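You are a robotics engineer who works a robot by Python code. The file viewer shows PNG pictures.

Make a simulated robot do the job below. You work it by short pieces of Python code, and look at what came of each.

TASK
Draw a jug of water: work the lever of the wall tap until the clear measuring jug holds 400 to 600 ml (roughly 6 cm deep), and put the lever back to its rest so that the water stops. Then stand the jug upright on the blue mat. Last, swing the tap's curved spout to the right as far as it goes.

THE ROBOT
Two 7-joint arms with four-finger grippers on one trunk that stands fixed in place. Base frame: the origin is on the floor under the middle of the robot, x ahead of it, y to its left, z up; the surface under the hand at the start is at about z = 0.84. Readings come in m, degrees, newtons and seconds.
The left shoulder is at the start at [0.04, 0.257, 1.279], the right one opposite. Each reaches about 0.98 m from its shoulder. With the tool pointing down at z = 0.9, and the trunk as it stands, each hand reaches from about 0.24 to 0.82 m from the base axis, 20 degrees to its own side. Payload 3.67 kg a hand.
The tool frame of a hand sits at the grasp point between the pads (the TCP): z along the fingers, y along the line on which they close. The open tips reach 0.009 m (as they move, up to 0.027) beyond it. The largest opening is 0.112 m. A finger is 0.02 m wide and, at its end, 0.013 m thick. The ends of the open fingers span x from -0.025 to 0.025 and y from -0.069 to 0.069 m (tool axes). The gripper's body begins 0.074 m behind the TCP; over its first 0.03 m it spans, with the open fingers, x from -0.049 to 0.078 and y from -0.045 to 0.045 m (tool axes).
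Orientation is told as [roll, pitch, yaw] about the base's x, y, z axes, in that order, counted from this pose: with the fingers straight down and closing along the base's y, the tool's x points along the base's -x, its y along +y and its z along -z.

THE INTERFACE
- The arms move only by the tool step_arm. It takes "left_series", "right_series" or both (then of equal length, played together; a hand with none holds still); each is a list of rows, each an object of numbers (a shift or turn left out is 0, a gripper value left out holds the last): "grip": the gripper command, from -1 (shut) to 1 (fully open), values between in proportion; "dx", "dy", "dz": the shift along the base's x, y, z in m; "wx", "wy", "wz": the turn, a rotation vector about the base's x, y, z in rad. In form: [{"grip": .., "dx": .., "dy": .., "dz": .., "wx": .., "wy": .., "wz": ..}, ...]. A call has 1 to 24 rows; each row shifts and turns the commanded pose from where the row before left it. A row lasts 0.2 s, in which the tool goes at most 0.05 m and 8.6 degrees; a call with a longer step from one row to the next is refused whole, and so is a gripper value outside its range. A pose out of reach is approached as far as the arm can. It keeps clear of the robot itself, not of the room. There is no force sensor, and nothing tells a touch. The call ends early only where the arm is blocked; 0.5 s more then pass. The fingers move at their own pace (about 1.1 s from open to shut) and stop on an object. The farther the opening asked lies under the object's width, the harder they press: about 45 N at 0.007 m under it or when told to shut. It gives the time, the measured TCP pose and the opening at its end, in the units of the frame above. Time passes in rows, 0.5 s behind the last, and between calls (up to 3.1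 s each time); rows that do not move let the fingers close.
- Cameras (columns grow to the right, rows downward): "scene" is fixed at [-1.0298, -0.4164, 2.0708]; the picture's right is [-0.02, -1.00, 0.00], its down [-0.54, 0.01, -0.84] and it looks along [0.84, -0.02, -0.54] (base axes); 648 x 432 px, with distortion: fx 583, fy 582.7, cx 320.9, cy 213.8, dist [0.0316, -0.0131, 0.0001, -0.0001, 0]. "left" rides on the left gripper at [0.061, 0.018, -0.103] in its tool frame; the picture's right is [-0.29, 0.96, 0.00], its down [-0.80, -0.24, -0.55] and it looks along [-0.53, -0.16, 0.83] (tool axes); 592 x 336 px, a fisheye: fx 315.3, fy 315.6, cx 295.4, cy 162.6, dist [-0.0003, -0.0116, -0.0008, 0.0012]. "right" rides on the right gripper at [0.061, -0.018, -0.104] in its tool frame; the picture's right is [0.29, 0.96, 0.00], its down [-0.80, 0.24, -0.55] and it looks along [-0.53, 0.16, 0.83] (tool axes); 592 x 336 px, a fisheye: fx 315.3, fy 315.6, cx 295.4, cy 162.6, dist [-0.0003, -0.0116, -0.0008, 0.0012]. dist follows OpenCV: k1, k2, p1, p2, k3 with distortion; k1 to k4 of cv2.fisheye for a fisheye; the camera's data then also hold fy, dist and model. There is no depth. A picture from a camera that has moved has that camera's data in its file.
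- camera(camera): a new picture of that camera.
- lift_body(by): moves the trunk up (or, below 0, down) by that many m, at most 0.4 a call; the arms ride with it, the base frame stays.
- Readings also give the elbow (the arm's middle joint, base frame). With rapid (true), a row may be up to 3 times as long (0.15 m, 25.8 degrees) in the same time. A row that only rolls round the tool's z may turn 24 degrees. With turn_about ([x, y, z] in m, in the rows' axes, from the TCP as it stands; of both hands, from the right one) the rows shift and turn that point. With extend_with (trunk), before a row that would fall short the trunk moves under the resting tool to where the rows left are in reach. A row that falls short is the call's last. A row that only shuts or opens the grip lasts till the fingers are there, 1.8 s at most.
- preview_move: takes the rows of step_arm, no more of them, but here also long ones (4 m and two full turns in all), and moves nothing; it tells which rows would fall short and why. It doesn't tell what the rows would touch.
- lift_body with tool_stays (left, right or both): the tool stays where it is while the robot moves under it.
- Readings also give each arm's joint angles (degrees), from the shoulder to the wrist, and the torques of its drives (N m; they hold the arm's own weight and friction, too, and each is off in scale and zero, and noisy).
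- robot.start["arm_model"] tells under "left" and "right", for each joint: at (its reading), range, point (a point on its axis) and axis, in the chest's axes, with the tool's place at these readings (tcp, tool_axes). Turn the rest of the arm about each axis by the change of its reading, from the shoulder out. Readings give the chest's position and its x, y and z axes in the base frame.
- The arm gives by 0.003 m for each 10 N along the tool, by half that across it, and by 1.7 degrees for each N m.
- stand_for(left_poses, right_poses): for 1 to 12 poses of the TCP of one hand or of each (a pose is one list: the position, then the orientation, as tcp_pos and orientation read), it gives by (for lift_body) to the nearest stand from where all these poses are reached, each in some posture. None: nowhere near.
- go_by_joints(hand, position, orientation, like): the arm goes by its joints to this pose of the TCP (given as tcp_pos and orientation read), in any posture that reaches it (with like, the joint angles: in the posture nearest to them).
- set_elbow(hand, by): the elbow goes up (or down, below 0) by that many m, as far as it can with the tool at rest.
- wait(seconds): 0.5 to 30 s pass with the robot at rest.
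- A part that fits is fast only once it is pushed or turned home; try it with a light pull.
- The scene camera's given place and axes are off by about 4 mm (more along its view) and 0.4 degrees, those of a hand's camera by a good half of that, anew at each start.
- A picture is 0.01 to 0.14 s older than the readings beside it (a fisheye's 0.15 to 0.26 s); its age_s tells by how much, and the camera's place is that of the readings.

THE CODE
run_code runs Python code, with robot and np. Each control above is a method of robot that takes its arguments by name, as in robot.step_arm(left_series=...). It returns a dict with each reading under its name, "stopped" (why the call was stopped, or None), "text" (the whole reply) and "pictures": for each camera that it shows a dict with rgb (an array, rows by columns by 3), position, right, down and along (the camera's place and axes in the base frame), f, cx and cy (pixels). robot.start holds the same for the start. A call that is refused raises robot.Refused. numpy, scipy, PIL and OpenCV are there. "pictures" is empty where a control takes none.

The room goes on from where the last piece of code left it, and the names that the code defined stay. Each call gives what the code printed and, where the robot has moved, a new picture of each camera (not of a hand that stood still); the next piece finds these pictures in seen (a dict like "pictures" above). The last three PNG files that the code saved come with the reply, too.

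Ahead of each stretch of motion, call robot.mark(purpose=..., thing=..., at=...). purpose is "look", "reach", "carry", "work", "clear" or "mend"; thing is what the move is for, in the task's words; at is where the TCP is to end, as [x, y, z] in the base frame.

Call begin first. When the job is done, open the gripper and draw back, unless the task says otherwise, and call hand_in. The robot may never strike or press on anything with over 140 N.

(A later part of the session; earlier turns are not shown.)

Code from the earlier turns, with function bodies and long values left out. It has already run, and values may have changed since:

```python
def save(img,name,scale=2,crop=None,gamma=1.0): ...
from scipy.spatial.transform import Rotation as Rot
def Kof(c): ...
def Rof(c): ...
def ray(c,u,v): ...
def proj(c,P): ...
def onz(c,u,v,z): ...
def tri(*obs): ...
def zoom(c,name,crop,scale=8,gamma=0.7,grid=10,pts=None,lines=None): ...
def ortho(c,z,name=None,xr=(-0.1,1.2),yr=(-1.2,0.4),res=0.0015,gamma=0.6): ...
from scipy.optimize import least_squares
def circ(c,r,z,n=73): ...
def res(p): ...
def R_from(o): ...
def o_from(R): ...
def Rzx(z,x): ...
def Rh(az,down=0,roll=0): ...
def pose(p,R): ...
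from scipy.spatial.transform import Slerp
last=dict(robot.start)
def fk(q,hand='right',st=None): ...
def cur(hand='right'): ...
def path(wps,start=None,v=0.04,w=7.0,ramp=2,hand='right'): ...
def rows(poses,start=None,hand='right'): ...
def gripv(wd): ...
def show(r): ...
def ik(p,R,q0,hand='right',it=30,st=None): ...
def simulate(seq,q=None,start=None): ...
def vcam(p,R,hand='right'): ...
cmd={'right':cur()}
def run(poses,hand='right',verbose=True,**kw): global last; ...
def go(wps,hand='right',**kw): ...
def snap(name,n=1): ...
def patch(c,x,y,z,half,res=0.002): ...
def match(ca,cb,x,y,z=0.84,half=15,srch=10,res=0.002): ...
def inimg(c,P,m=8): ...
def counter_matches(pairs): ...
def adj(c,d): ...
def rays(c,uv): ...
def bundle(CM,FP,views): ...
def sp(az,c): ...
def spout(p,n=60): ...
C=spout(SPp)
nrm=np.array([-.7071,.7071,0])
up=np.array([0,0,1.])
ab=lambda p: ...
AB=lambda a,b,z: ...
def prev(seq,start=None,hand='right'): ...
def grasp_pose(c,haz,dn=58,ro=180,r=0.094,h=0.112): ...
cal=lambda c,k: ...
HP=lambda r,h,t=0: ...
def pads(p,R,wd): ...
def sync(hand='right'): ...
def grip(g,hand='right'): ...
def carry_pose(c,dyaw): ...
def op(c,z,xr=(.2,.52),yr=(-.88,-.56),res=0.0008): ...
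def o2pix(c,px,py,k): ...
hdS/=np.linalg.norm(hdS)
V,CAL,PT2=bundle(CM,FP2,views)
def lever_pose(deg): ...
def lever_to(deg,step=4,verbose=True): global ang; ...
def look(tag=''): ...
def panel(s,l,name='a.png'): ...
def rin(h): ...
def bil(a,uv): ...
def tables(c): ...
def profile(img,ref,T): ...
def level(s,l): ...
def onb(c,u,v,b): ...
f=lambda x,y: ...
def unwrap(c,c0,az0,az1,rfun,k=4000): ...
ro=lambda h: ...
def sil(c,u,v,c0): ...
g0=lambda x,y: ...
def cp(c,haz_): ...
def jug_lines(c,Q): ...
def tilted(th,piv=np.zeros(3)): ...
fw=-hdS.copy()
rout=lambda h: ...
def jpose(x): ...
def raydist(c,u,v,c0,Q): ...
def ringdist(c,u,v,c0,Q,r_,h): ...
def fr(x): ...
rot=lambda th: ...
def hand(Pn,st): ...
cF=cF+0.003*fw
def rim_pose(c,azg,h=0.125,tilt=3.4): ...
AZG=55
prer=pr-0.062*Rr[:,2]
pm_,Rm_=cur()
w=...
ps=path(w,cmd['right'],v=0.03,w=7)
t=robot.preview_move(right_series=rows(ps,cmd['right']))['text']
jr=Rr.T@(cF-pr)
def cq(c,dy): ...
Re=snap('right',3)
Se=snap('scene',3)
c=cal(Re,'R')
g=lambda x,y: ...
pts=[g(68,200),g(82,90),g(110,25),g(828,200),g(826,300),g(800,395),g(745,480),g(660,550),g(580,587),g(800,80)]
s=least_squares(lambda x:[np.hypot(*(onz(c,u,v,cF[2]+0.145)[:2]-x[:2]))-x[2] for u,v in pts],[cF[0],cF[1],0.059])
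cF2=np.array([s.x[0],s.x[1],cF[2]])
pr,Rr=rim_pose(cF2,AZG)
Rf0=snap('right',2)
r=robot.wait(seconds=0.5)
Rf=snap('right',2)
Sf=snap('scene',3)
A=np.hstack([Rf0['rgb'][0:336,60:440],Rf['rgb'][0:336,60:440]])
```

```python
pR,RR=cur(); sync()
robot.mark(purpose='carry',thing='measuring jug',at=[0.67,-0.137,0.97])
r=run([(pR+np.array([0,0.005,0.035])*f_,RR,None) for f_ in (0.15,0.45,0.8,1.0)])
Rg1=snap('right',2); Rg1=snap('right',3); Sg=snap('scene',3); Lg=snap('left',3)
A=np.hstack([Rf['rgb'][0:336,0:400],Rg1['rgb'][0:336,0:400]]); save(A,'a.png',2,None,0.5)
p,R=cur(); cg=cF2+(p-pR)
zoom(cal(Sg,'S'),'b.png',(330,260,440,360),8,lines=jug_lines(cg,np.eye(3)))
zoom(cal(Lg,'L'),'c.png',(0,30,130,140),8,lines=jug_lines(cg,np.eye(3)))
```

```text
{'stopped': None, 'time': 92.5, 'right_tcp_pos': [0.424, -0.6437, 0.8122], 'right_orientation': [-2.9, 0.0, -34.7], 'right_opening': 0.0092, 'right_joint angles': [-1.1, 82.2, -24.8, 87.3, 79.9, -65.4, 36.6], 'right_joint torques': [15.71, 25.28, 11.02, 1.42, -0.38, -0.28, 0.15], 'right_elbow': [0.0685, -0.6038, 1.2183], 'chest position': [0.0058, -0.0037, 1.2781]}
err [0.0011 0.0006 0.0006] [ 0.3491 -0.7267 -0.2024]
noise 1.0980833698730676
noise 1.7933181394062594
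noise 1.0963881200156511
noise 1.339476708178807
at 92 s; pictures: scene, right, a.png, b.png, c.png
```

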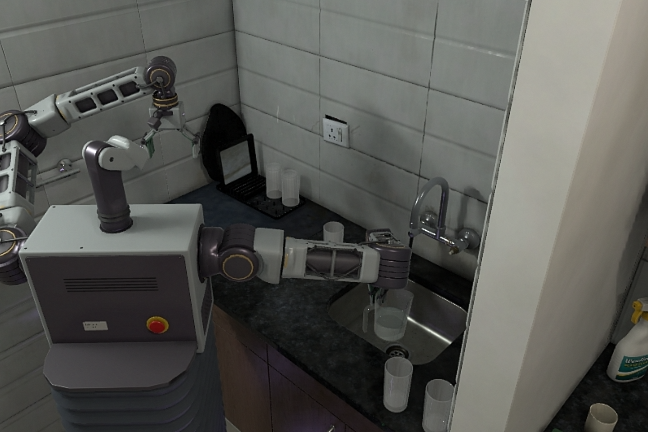

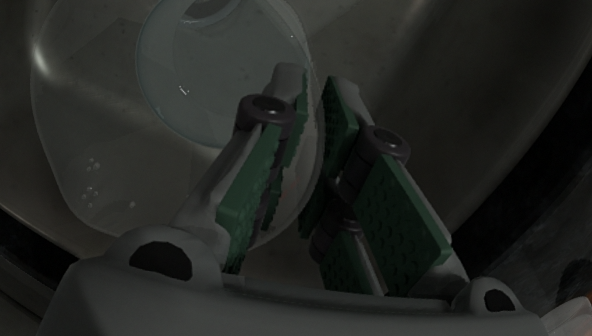

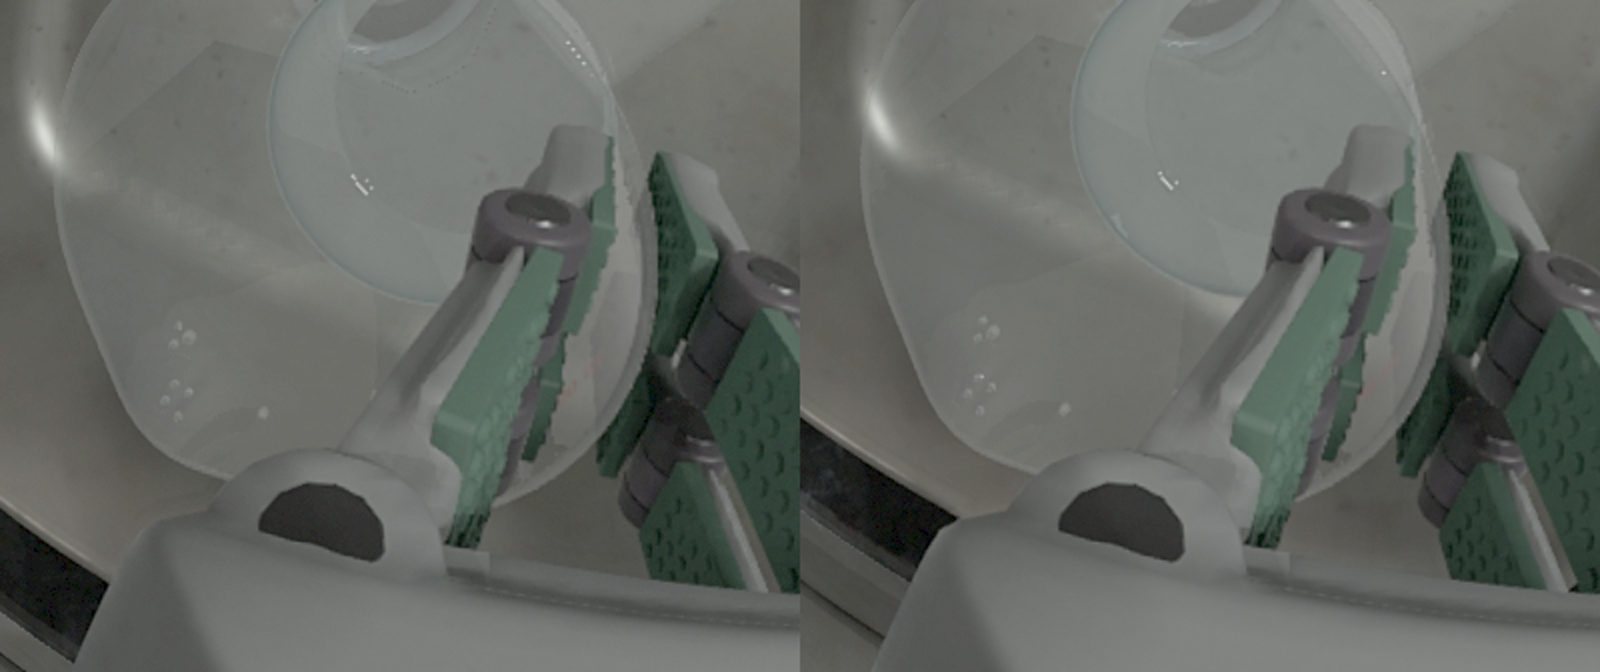

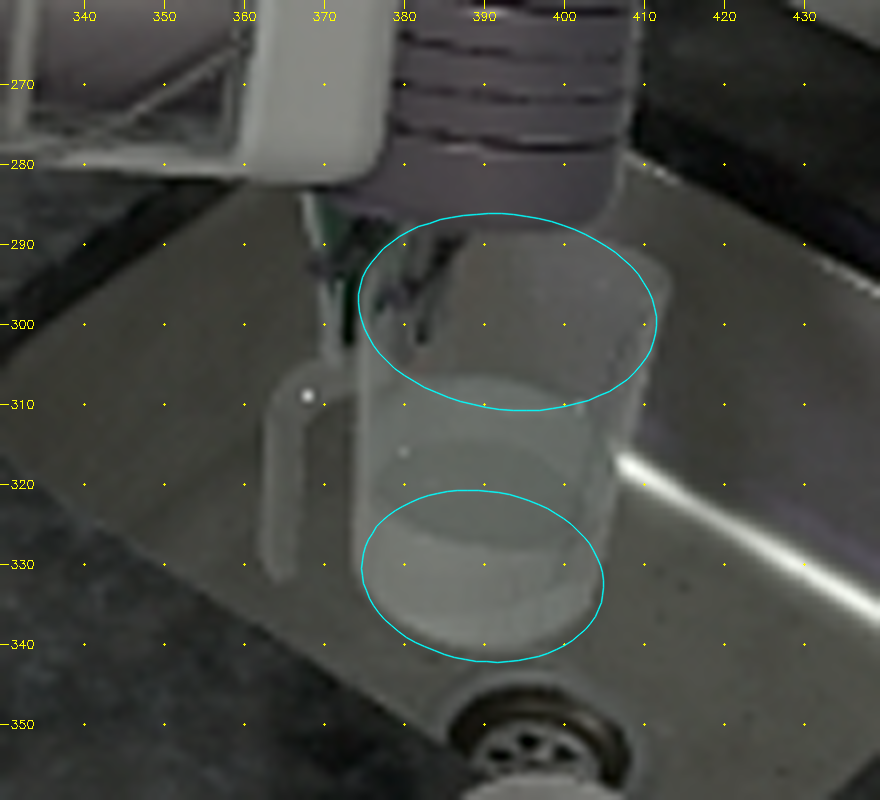

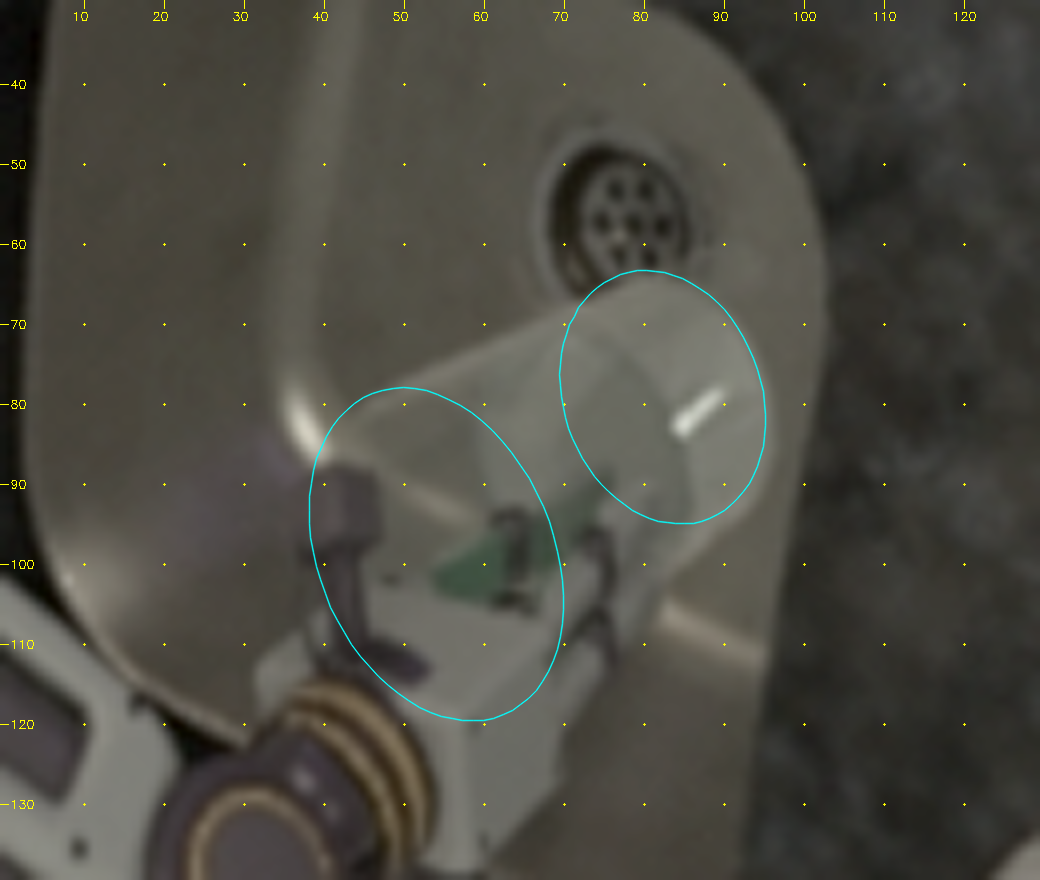

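```python
pc,Rc=cmd['right']; p,R=cur()
cnow=cg+np.array([0.005,0.003,0]); jr=Rc.T@(cnow-pc)
Rlev=Rot.from_matrix(RR@R.T).as_matrix()@Rc   # take out the small sag
def cq(c,dy):
    R_=Rot.from_euler('z',dy,degrees=True).as_matrix()@Rlev; return np.array(c)-R_@jr,R_,None
cM=np.array([0.69,-0.17,0.846]); DYM=40
w=[cq([0.394,-0.658,0.77],0),cq([0.39,-0.625,0.865],1),cq([0.398,-0.53,0.895],6),cq([0.49,-0.35,0.895],22),cq([0.64,-0.205,0.885],37),cq([cM[0],cM[1],0.862],DYM)]
ps=path(w,cmd['right'],v=0.034,w=6,ramp=3); print(len(ps))
for q,Qq,_ in ps: print(np.round(q+Qq@jr,3),end=' ')
rs=rows(ps,cmd['right'])
t=prev([(q,Qq) for q,Qq,_ in (ps[1::2]+[ps[-1]])]); print(t)
```

```text
26
[ 0.396 -0.681  0.695] [ 0.396 -0.676  0.711] [ 0.395 -0.669  0.734] [ 0.394 -0.659  0.766] [ 0.393 -0.65   0.8  ] [ 0.391 -0.64   0.835] [ 0.39  -0.628  0.861] [ 0.391 -0.607  0.876] [ 0.394 -0.575  0.888] [ 0.397 -0.54   0.895] [ 0.402 -0.509  0.895] [ 0.413 -0.479  0.895] [ 0.427 -0.449  0.895] [ 0.444 -0.419  0.895] [ 0.462 -0.39   0.895] [ 0.482 -0.362  0.895] [ 0.501 -0.336  0.895] [ 0.522 -0.31   0.894] [ 0.546 -0.285  0.893] [ 0.572 -0.261  0.892] [ 0.599 -0.238  0.89 ] [ 0.625 -0.217  0.887] [ 0.651 -0.197  0.882] [ 0.67  -0.183  0.873] [ 0.683 -0.174  0.866] [ 0.69  -0.17   0.862] every row is in reach
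at 92 s; pictures: scene
```

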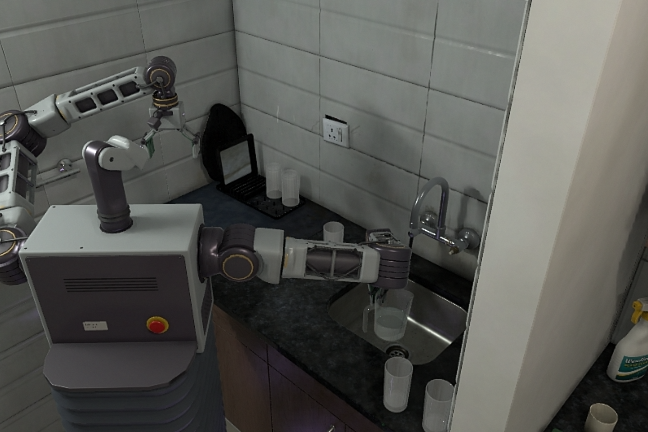

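```python
ps=path(w,cmd['right'],v=0.0375,w=6,ramp=3); print(len(ps))
t=robot.preview_move(right_series=rows(ps,cmd['right']))['text'];print(t)
if 'every row' in t:
    robot.mark(purpose='carry',thing='measuring jug',at=[float(x) for x in cq(cM,DYM)[0]])
    r=run(ps)
    Rm1=snap('right',2); Rm1=snap('right',3); Sm=snap('scene',3); Lm=snap('left',3)
    p,R=cur(); cg=p+R@jr; print(cg)
    A=np.hstack([Rg1['rgb'][0:336,0:400],Rm1['rgb'][0:336,0:400]]); save(A,'a.png',2,None,0.5)
    zoom(cal(Lm,'L'),'c.png',(100,40,460,300),4,grid=20,lines=jug_lines(cg,np.eye(3)))
```

```text
24
every row is in reach
{'stopped': None, 'time': 100.4, 'right_tcp_pos': [0.686, -0.118, 0.9871], 'right_orientation': [-4.0, 0.3, 5.4], 'right_opening': 0.0092, 'right_joint angles': [76.9, 22.1, -77.7, 68.0, 72.8, -94.6, 38.8], 'right_joint torques': [35.55, 0.1, 11.08, 4.13, -0.29, -0.44, 0.07], 'right_elbow': [0.3693, -0.3587, 1.2048], 'chest position': [0.0079, -0.0004, 1.2749]}
err [0.0002 0.0034 0.0012] [ 0.3458 -0.4712 -0.298 ]
noise 1.0841339615542183
noise 2.249368505435968
noise 1.0986432865854554
noise 2.799570733246531
[ 0.6909 -0.1659  0.8629]
at 100 s; pictures: scene, right, a.png, c.png
```

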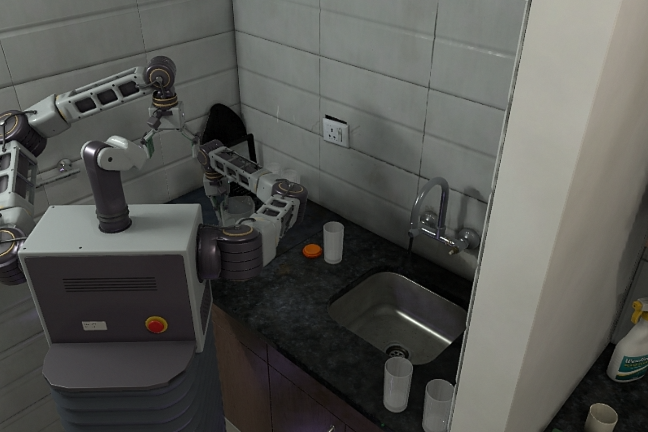

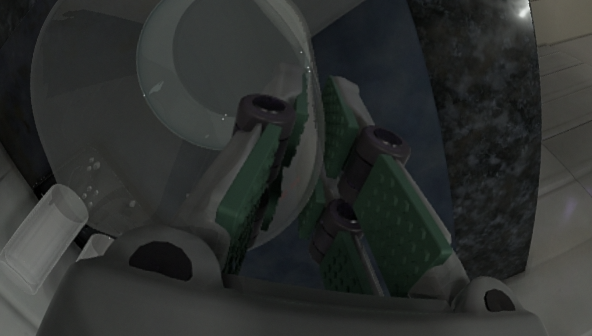

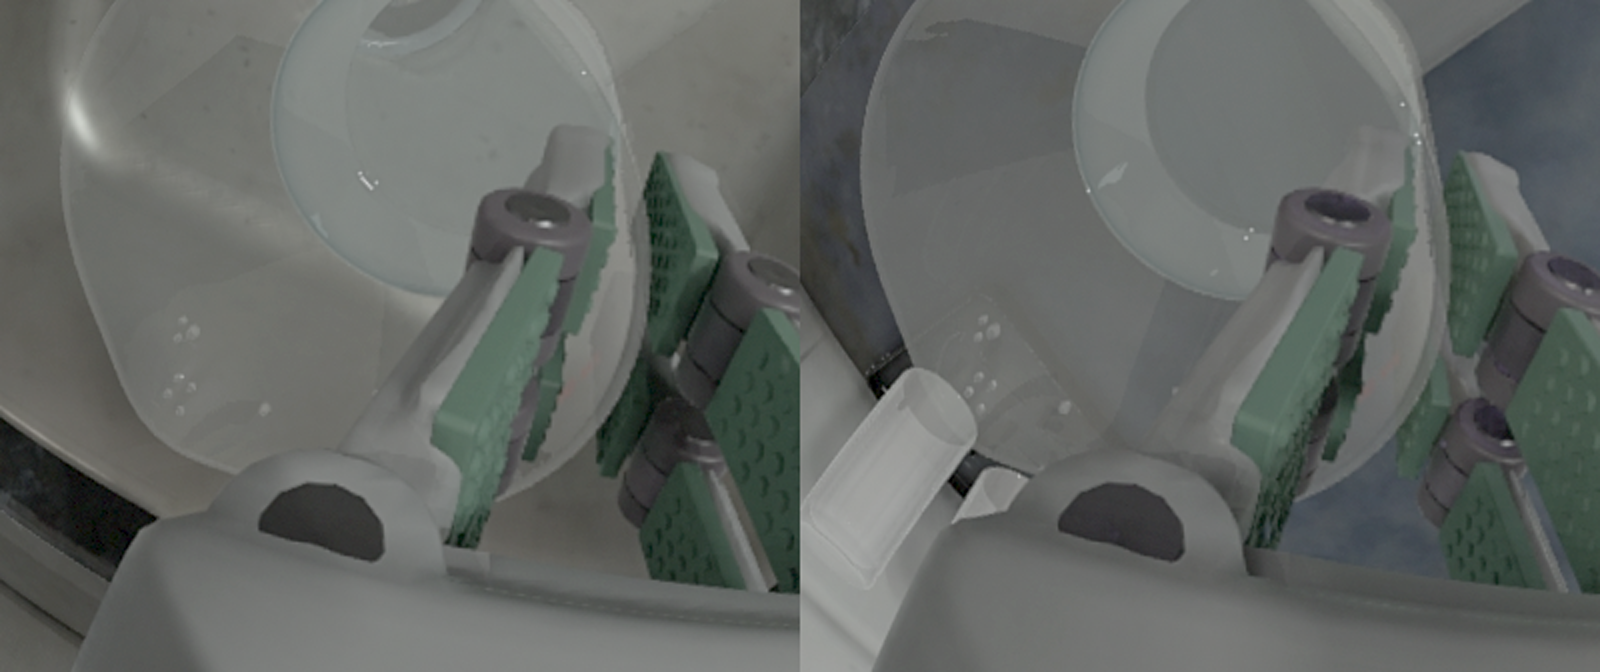

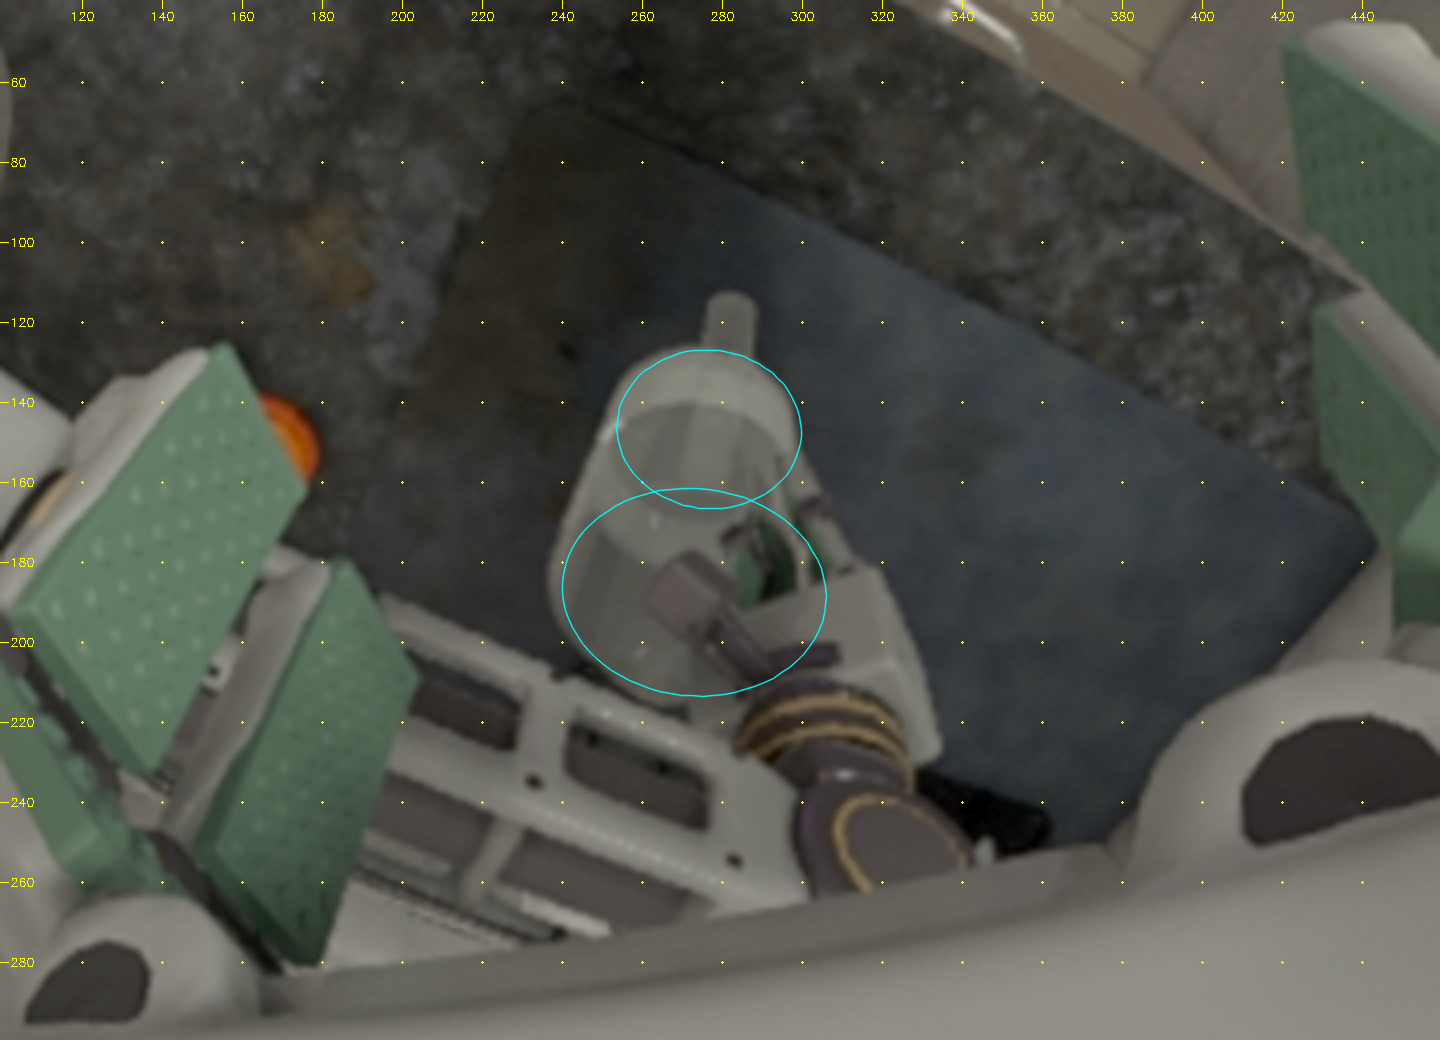

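```python
pc,Rc=cmd['right']
r=run([(pc+np.array([0,0,-0.0185])*f_,Rc,None) for f_ in (0.4,0.75,0.93,1.0)])
p,R=cur(); print(p+R@jr)
```

```text
{'stopped': None, 'time': 101.5, 'right_tcp_pos': [0.6853, -0.1175, 0.9705], 'right_orientation': [-4.5, 0.5, 5.3], 'right_opening': 0.0092, 'right_joint angles': [75.8, 21.6, -78.2, 66.9, 71.9, -93.6, 38.4], 'right_joint torques': [32.38, 1.6, 8.17, 1.99, -0.79, -0.29, 0.08], 'right_elbow': [0.3705, -0.3581, 1.1999], 'chest position': [0.0063, -0.0007, 1.2749]}
err [-0.0005  0.0039  0.0031] [-0.1714 -0.3203 -0.3928]
[ 0.6898 -0.1665  0.8468]
at 102 s; pictures: scene, right
```

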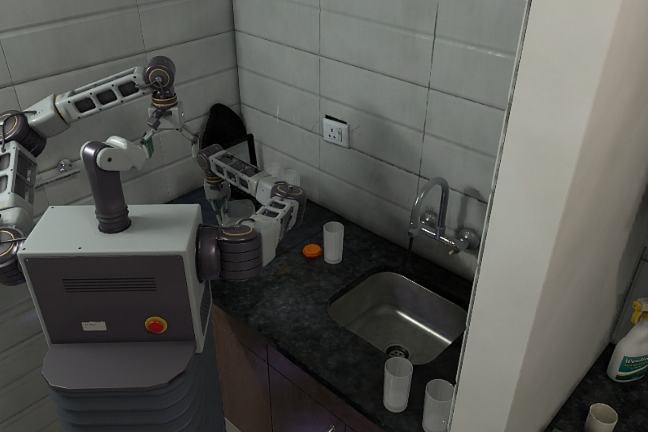

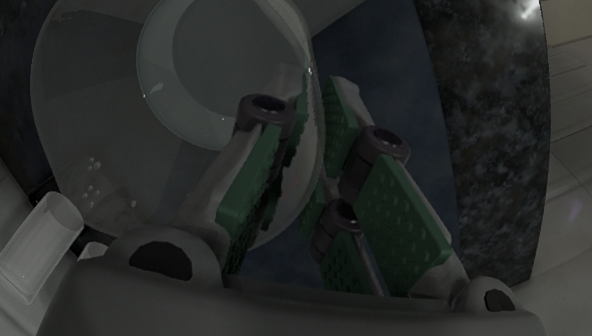

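```python
PV=np.array([0.490,-0.8345,0]); LS=0.158; ZS=1.135
def tube(sw): a=np.radians(134.5+sw); return PV+[LS*np.cos(a),LS*np.sin(a),ZS]
def sp_pose(sw,az0=-120,k=0.8,dn=25,zt=0.008):
    R_=Rh(az0+k*sw,dn,180); return tube(sw)-zt*R_[:,2],R_
p,R=cur(); cMat=p+R@jr
for az0,k in ((-135,1.0),(-120,0.8),(-110,0.7)):
  for dn in (25,):
    g0_,R0_=sp_pose(0,az0,k,dn)
    seq=[(p-0.075*R[:,2],R),(np.array([0.57,-0.38,1.13]),Slerp([0,1],Rot.from_matrix([R,R0_]))(0.5).as_matrix()),(g0_-0.075*R0_[:,2],R0_)]+[sp_pose(s_,az0,k,dn) for s_ in (0,20,40,60,80,95)]
    print(az0,k,dn,prev(seq))
    if az0==-120: simulate([(str(i),p_,R_) for i,(p_,R_) in enumerate(seq)])
```

```text
-135 1.0 25 right hand would fall short: row 3, 4, 5, 6, 7 (row 3: joint 3, 6 at its end (1 is at the shoulder); short by 0.148 m and 33.0 degrees; another posture of the arm reaches the last pose; with extend_with the robot looks for a place from which the rows are in reach)
-120 0.8 25 right hand would fall short: row 3, 4, 5, 6, 7 (row 3: joint 3, 6 at its end (1 is at the shoulder); short by 0.127 m and 26.0 degrees; another posture of the arm reaches the last pose; with extend_with the robot looks for a place from which the rows are in reach)
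0 [ 81.  21. -76.  67.  75. -99.  39.] 0.0 elbow [ 0.3787 -0.3494  1.2311] wrist [ 0.6858 -0.0941  1.2661]
1 [ 101.   53. -100.  102.   67. -115.   94.] 0.0002 elbow [ 0.2759 -0.5155  1.317 ] wrist [ 0.565  -0.2383  1.3002]
2 [ 138.   73. -147.  101.   55. -115.  130.] 0.0747 elbow [ 0.1411 -0.5855  1.348 ] wrist [ 0.5197 -0.478   1.2713]
3 [ 117.   87. -124.  101.   38. -115.  119.] 0.0649 elbow [ 0.0919 -0.6038  1.2823] wrist [ 0.4845 -0.539   1.2336]
4 [ 102.  102. -107.  112.   24. -110.  104.] 0.0 elbow [-0.0003 -0.6044  1.2583] wrist [ 0.3978 -0.5647  1.2321]
5 [ 101.  115. -104.  115.   19.  -88.   91.] 0.0 elbow [-0.0743 -0.5865  1.2474] wrist [ 0.3255 -0.6115  1.2321]
6 [ 100.  122. -102.  110.   22.  -64.   78.] 0.0 elbow [-0.1135 -0.5697  1.2435] wrist [ 0.2728 -0.6763  1.2321]
7 [ 97. 122. -99.  99.  34. -39.  61.] 0.0 elbow [-0.1136 -0.5705  1.2522] wrist [ 0.2435 -0.7516  1.2321]
8 [ 88. 117. -95.  87.  57. -23.  38.] 0.0 elbow [-0.0889 -0.5823  1.2778] wrist [ 0.2378 -0.8102  1.232 ]
-110 0.7 25 right hand would fall short: row 3, 4, 5, 6 (row 3: joint 3, 6 at its end (1 is at the shoulder); short by 0.119 m and 24.0 degrees; another posture of the arm reaches the last pose; with extend_with the robot looks for a place from which the rows are in reach)
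at 102 s; pictures: scene
```

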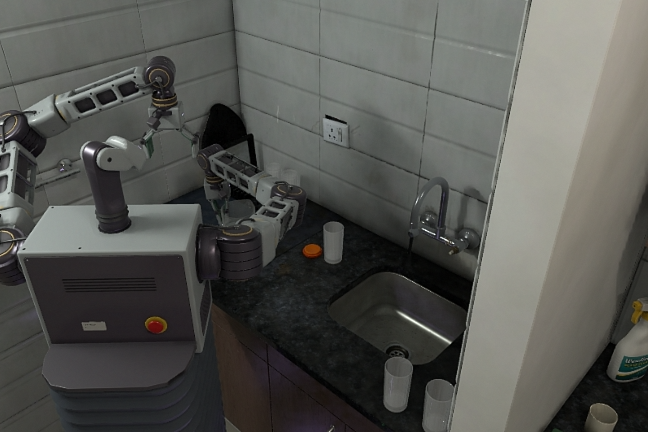

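```python
def sp_pose(sw,az0=-85,dn=25,zt=0.008):
    tang=-135.5+sw; az=0.5*(az0+tang)+0.5*np.sqrt((az0-tang)**2+6**2)
    R_=Rh(az,dn,180); return tube(sw)-zt*R_[:,2],R_
for dn in (25,32):
  for az0 in (-100,-92,-85,-78):
    g0_,R0_=sp_pose(0,az0,dn)
    seq=[(p-0.075*R[:,2],R),(np.array([0.52,-0.42,1.12]),Slerp([0,1],Rot.from_matrix([R,R0_]))(0.45).as_matrix()),(g0_-0.07*R0_[:,2],R0_)]+[sp_pose(s_,az0,dn) for s_ in (0,20,40,60,80,95)]
    print(az0,dn,prev(seq)[:150])
    if az0==-85 and dn==25: simulate([(str(i),p_,R_) for i,(p_,R_) in enumerate(seq)])
```

```text
-100 25 right hand would fall short: row 3, 4, 5, 6 (row 3: joint 3, 6 at its end (1 is at the shoulder); short by 0.102 m and 24.0 degrees; another posture o
-92 25 every row is in reach
-85 25 every row is in reach
0 [ 81.  21. -76.  67.  75. -99.  39.] 0.0 elbow [ 0.3787 -0.3494  1.2311] wrist [ 0.6858 -0.0941  1.2661]
1 [  85.   74.  -80.  121.   59. -104.   73.] 0.0 elbow [ 0.1692 -0.5836  1.271 ] wrist [ 0.4626 -0.3126  1.305 ]
2 [  82.  105.  -85.  131.   27. -108.  103.] 0.0 elbow [-0.0155 -0.6025  1.2886] wrist [ 0.3548 -0.4515  1.2616]
3 [ 79. 107. -88. 124.  25. -97. 103.] 0.0 elbow [-0.0265 -0.6004  1.2916] wrist [ 0.3606 -0.5147  1.2321]
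4 [ 79. 113. -88. 122.  25. -89. 100.] 0.0 elbow [-0.0657 -0.5898  1.2997] wrist [ 0.3283 -0.5594  1.2321]
5 [ 79. 116. -89. 117.  25. -81.  97.] 0.0 elbow [-0.0817 -0.584   1.3031] wrist [ 0.3118 -0.6124  1.2321]
6 [ 78. 119. -89. 110.  25. -63.  90.] 0.0001 elbow [-0.0997 -0.5763  1.3069] wrist [ 0.282  -0.6735  1.2321]
7 [ 76. 121. -89.  99.  33. -33.  74.] 0.0 elbow [-0.1067 -0.5722  1.3156] wrist [ 0.2411 -0.7532  1.2321]
8 [ 53. 118. -80.  85.  60.  -7.  52.] 0.0 elbow [-0.0637 -0.5797  1.3638] wrist [ 0.2288 -0.8201  1.2321]
-78 25 every row is in reach
-100 32 right hand would fall short: row 3, 4, 5, 6 (row 3: joint 3, 6 at its end (1 is at the shoulder); short by 0.098 m and 23.0 degrees; another posture o
-92 32 every row is in reach
-85 32 every row is in reach
-78 32 every row is in reach
at 102 s; pictures: scene
```

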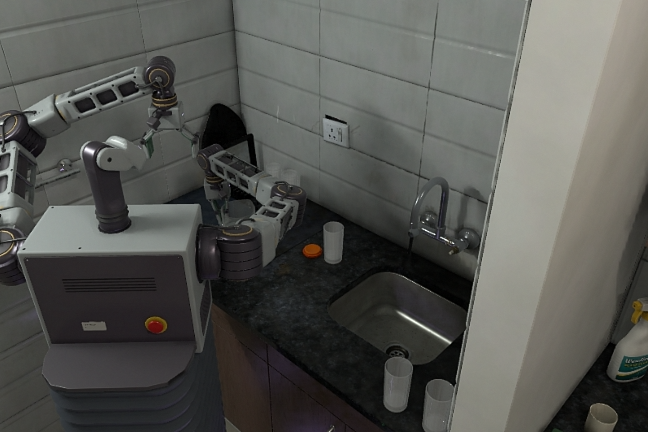

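```python
o,d=ray(V['R7'],63,168); print('side wall a',ab(o+d*((-0.992-o@nrm)/(d@nrm))))
AZ0=-88
g0_,R0_=sp_pose(0,AZ0); pres=g0_-0.07*R0_[:,2]
sync(); p,R=cmd['right']
w=[(p-0.075*R[:,2],R,gripv(0.04)),(np.array([0.62,-0.24,1.10]),Slerp([0,1],Rot.from_matrix([R,R0_]))(0.12).as_matrix(),gripv(0.06)),(np.array([0.49,-0.46,1.135]),Slerp([0,1],Rot.from_matrix([R,R0_]))(0.5).as_matrix(),None),(pres,R0_,None)]
ps=path(w,cmd['right'],v=0.042,w=7.3); print(len(ps))
t=robot.preview_move(right_series=rows(ps,cmd['right']))['text'] if len(ps)<=24 else 'long';print(t)
if 'every row' in t:
    robot.mark(purpose='clear',thing='measuring jug',at=[float(x) for x in w[0][0]])
    grip(gripv(0.04))
    robot.mark(purpose='reach',thing="tap's curved spout",at=[float(x) for x in g0_])
    r=run(ps)
    Rs1=snap('right',2); Rs1=snap('right',3); Ss=snap('scene',4); Ls_=snap('left',4)
    zoom(cal(Rs1,'R'),'a.png',(100,0,500,336),3,0.6,grid=20,pts=[tube(0),PV+[0,0,1.04],PV+[0,0,1.1],PV+[0,0,1.16]],lines=[C[:-6]])
    zoom(cal(Ls_,'L'),'b.png',(200,80,360,240),6,grid=20,lines=jug_lines(cMat,np.eye(3))+[circ(cMat,0.05,cMat[2]+0.064)])
```

```text
side wall a [ 0.6284 -0.992   1.1384]
23
every row is in reach
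{'stopped': None, 'time': 103.0, 'right_tcp_pos': [0.6852, -0.1198, 0.9666], 'right_orientation': [-3.9, 0.5, 5.4], 'right_opening': 0.0392, 'right_joint angles': [75.4, 21.8, -78.0, 67.0, 72.0, -93.2, 38.3], 'right_joint torques': [31.21, -0.84, 8.27, 3.33, -0.17, -0.03, 0.12], 'right_elbow': [0.3667, -0.3564, 1.1982], 'chest position': [0.0054, -0.0011, 1.2752]}
{'stopped': None, 'time': 108.1, 'right_tcp_pos': [0.3752, -0.6547, 1.1643], 'right_orientation': [0.4, -65.3, -87.8], 'right_opening': 0.0592, 'right_joint angles': [74.2, 103.2, -78.6, 130.3, 28.7, -110.0, 106.4], 'right_joint torques': [9.5, 4.85, 9.0, 0.5, -1.46, -0.47, 0.13], 'right_elbow': [-0.005, -0.607, 1.2992], 'chest position': [0.0045, -0.0023, 1.2773]}
err [-0.0014 -0.0035 -0.0037] [-0.2933 -0.1795  0.3742]
noise 1.0882695296489537
noise 1.1864924464157303
noise 1.0953559845540182
noise 1.2071604938357448
at 108 s; pictures: scene, right, a.png, b.png
```

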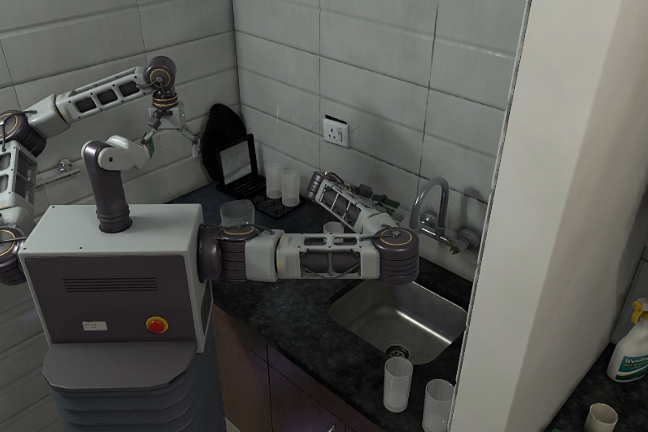

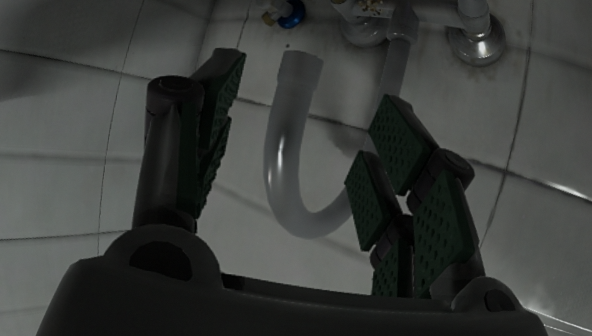

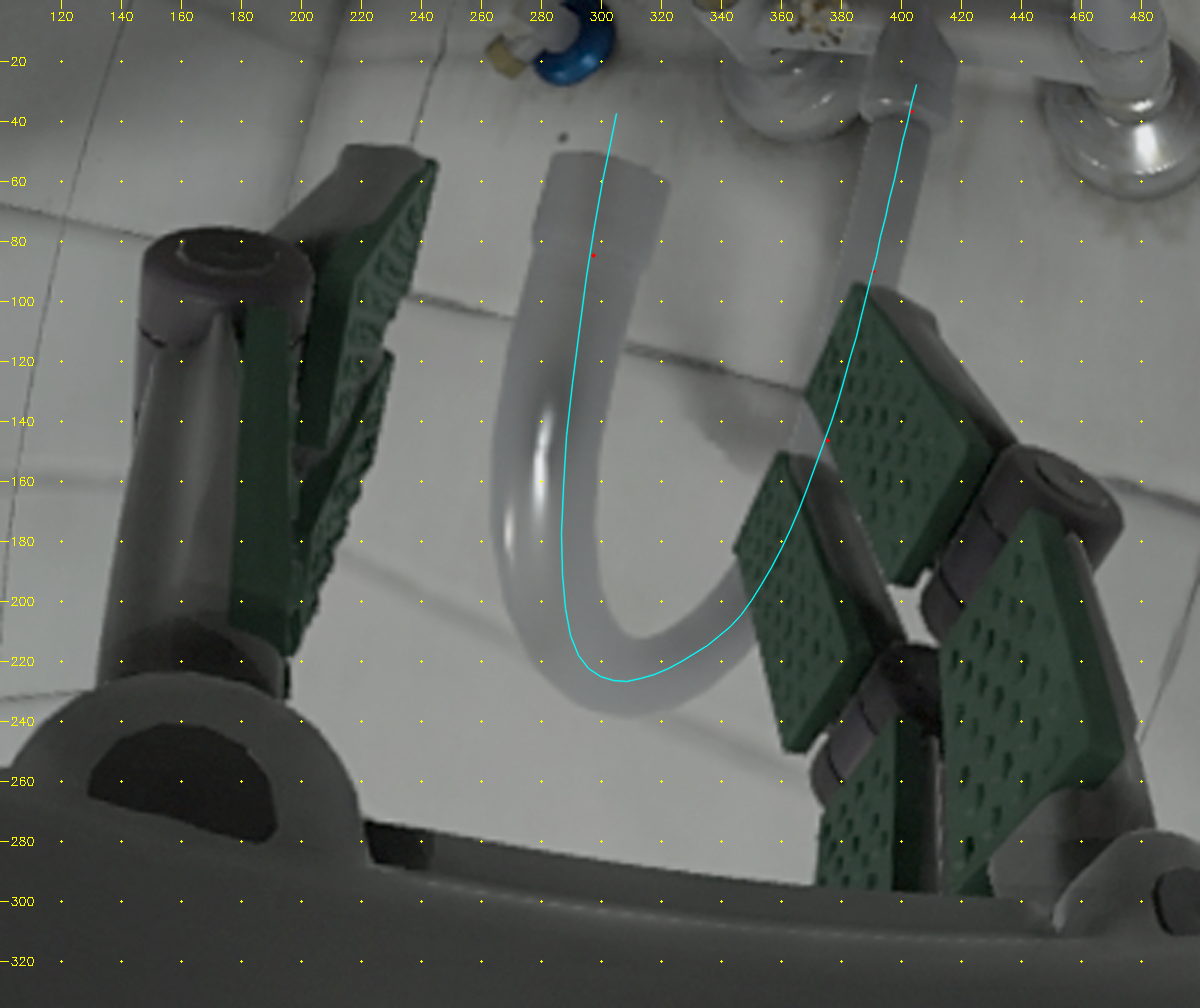

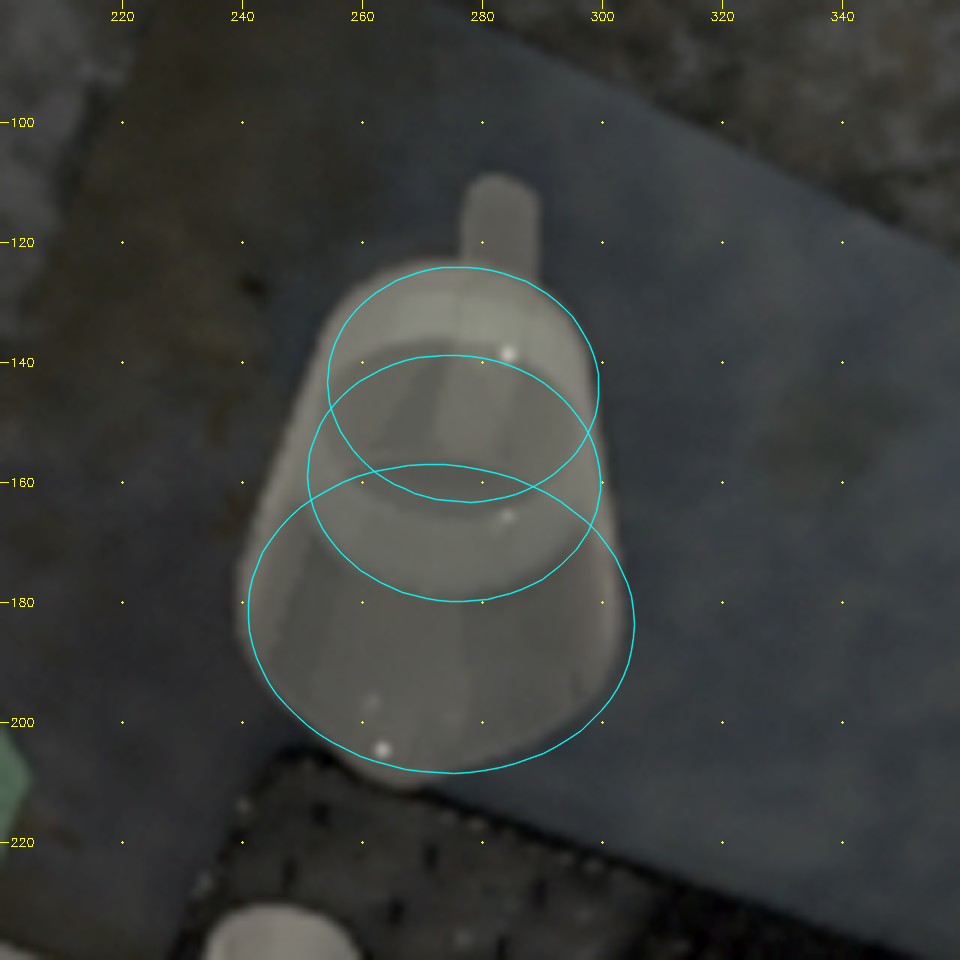

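```python
rs1=cal(Rs1,'R')
print('tip',tri((rs1,303,55),(V['R1'],54,167),(V['S'],413,226.3)))
print('tip2',tri((rs1,303,55),(V['R0'],128,0),(V['R1'],54,167),(V['S'],413,226.3)))
print('collar',tri((rs1,401,35),(V['R1'],91,211),(V['R0'],87.5,52.5),(V['S'],441.3,226.8)))
# leg centre from its apparent width and bearing
for (u1,v1),(u2,v2) in [((281,62),(320,68)),((278,76),(316,83)),((273,100),(308,106)),((268,122),(303,127))]:
    o,d1=ray(rs1,u1,v1);_,d2=ray(rs1,u2,v2);d=(d1+d2)/np.linalg.norm(d1+d2);half=np.arccos(d1@d2)/2
    m=np.array([-np.sin(np.radians(135)),np.cos(np.radians(135)),0]); P=o+d*((PV-o)@m)/(d@m)
    print(P,'r from pivot',np.hypot(*(P-PV)[:2]),'dia',2*np.linalg.norm(P-o)*np.sin(half))
```

```text
tip (array([ 0.3772, -0.723 ,  1.1179]), [0.0013, 0.0016, 0.0016])
tip2 (array([ 0.3788, -0.7237,  1.1175]), [0.0011, 0.0032, 0.0031, 0.0009])
collar (array([ 0.4901, -0.8364,  1.039 ]), [0.002, 0.0006, 0.0027, 0.0016])
[ 0.3781 -0.7226  1.123 ] r from pivot 0.15822595554142074 dia 0.023003549754347784
[ 0.3784 -0.7229  1.1319] r from pivot 0.1578047175654958 dia 0.022516805568723697
[ 0.3783 -0.7228  1.1463] r from pivot 0.15797180112185838 dia 0.020668316776435578
[ 0.3788 -0.7233  1.1592] r from pivot 0.15729989361098137 dia 0.020699256642817677
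at 108 s; pictures: none, as the robot has not moved
```

```python
PV=np.array([0.490,-0.835,0]); ZS=1.146
def tube(sw): a=np.radians(135+sw); return PV+[LS*np.cos(a),LS*np.sin(a),ZS]
def sp_pose(sw,az0=-88,dn=25,zt=0.009):
    tang=-135+sw; az=0.5*(az0+tang)+0.5*np.sqrt((az0-tang)**2+6**2)
    R_=Rh(az,dn,180); return tube(sw)-zt*R_[:,2],R_
g0_,R0_=sp_pose(0); sync()
robot.mark(purpose='reach',thing="tap's curved spout",at=[float(x) for x in g0_])
r=go([(g0_,R0_,gripv(0.04))],v=0.028,ramp=1); tq_free=np.array(r['right_joint torques'])
r=grip(gripv(0.0205))
def jac(q):
    P,Q=fk(q); J=np.zeros((6,7))
    for i in range(7):
        q2=np.array(q,float);q2[i]+=0.05;P2,Q2=fk(q2);J[:,i]=np.r_[P2[-1]-P[-1],Rot.from_matrix(Q2@Q.T).as_rotvec()]/np.radians(0.05)
    return J
sw=0
def swing_to(deg,step=4.5):
    global sw
    n=max(1,int(np.ceil(abs(deg-sw)/step))); ts=np.linspace(0,1,n+1)[1:]
    r=run([(*sp_pose(sw+(deg-sw)*t_),None) for t_ in ts]); sw=deg; return r
def tube_px(name='a.png',ref=None):
    c=snap('right',2); c=snap('right',2)
    if ref is not None: save(np.hstack([ref['rgb'][0:336,170:430],c['rgb'][0:336,170:430]]),name,2.6,None,0.55)
    return c
robot.mark(purpose='work',thing="tap's curved spout",at=[float(x) for x in sp_pose(90)[0]])
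Rt0=tube_px()
if abs(last['right_opening']-0.022)<0.003:
    r=swing_to(30)
    Rt1=tube_px('a.png',Rt0)
```

```text
{'stopped': None, 'time': 110.0, 'right_tcp_pos': [0.3804, -0.7149, 1.1504], 'right_orientation': [-0.1, -64.9, -87.5], 'right_opening': 0.0398, 'right_joint angles': [72.3, 105.6, -79.4, 123.3, 27.8, -100.7, 104.3], 'right_joint torques': [8.84, 5.89, 9.7, -0.01, -1.47, -0.3, 0.11], 'right_elbow': [-0.0162, -0.604, 1.303], 'chest position': [0.0045, -0.0025, 1.2773]}
err [0.0024 0.0002 0.0006] [0.0982 0.0464 0.2187]
{'stopped': None, 'time': 111.1, 'right_tcp_pos': [0.3803, -0.7148, 1.1502], 'right_orientation': [-0.4, -64.8, -87.5], 'right_opening': 0.0246, 'right_joint angles': [72.3, 105.4, -79.4, 123.2, 27.9, -100.8, 104.2], 'right_joint torques': [9.33, 5.59, 10.04, -0.23, -1.68, -0.16, 0.11], 'right_elbow': [-0.0167, -0.6054, 1.3047], 'chest position': [0.0042, -0.0024, 1.2773]}
noise 1.4691692606730362
noise 1.1219263695301884
{'stopped': None, 'time': 112.9, 'right_tcp_pos': [0.3383, -0.7855, 1.1499], 'right_orientation': [-3.2, -65.4, -84.1], 'right_opening': 0.0241, 'right_joint angles': [74.0, 114.0, -83.6, 119.9, 26.2, -89.0, 99.7], 'right_joint torques': [6.67, 6.9, 10.4, -1.55, -1.14, -0.58, 0.88], 'right_elbow': [-0.0691, -0.589, 1.316], 'chest position': [0.0038, -0.003, 1.2803]}
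err [0.0013 0.0005 0.0001] [-0.4972  1.3092  0.4811]
noise 1.0929345841978322
noise 1.7158921623853192
at 113 s; pictures: scene, right, a.png
```

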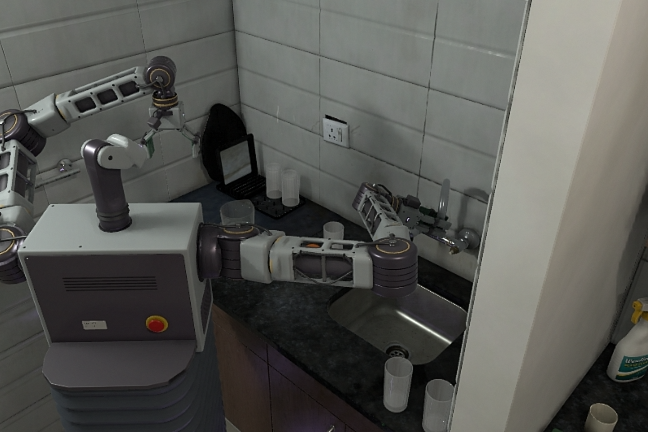

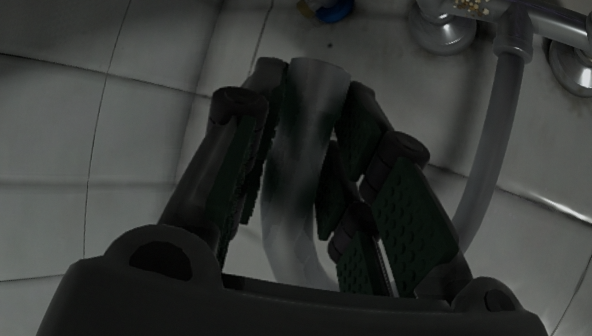

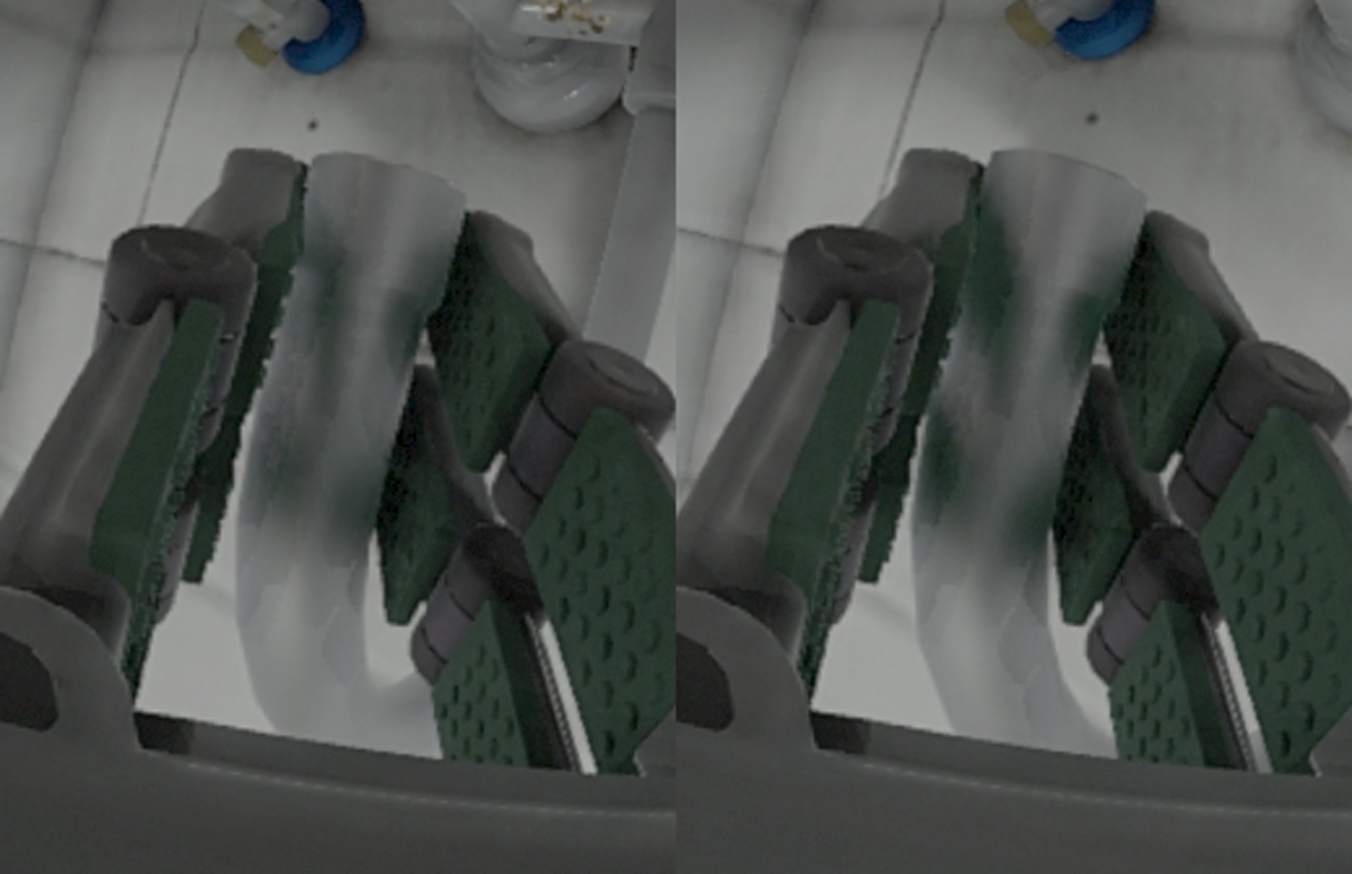

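```python
r=swing_to(48); Rt2=tube_px('a.png',Rt1)
```

```text
{'stopped': None, 'time': 114.2, 'right_tcp_pos': [0.3328, -0.8334, 1.1495], 'right_orientation': [-3.7, -65.6, -80.8], 'right_opening': 0.0243, 'right_joint angles': [73.2, 116.5, -84.1, 114.5, 25.6, -78.9, 96.2], 'right_joint torques': [7.32, 7.46, 12.45, -1.8, -1.53, -0.16, 0.97], 'right_elbow': [-0.0825, -0.5873, 1.3214], 'chest position': [0.0036, -0.0035, 1.2802]}
err [ 0.0014  0.0018 -0.0003] [-0.7931  1.4562  0.2969]
noise 1.7846630901009628
noise 2.1083684211538936
at 114 s; pictures: scene, right, a.png
```

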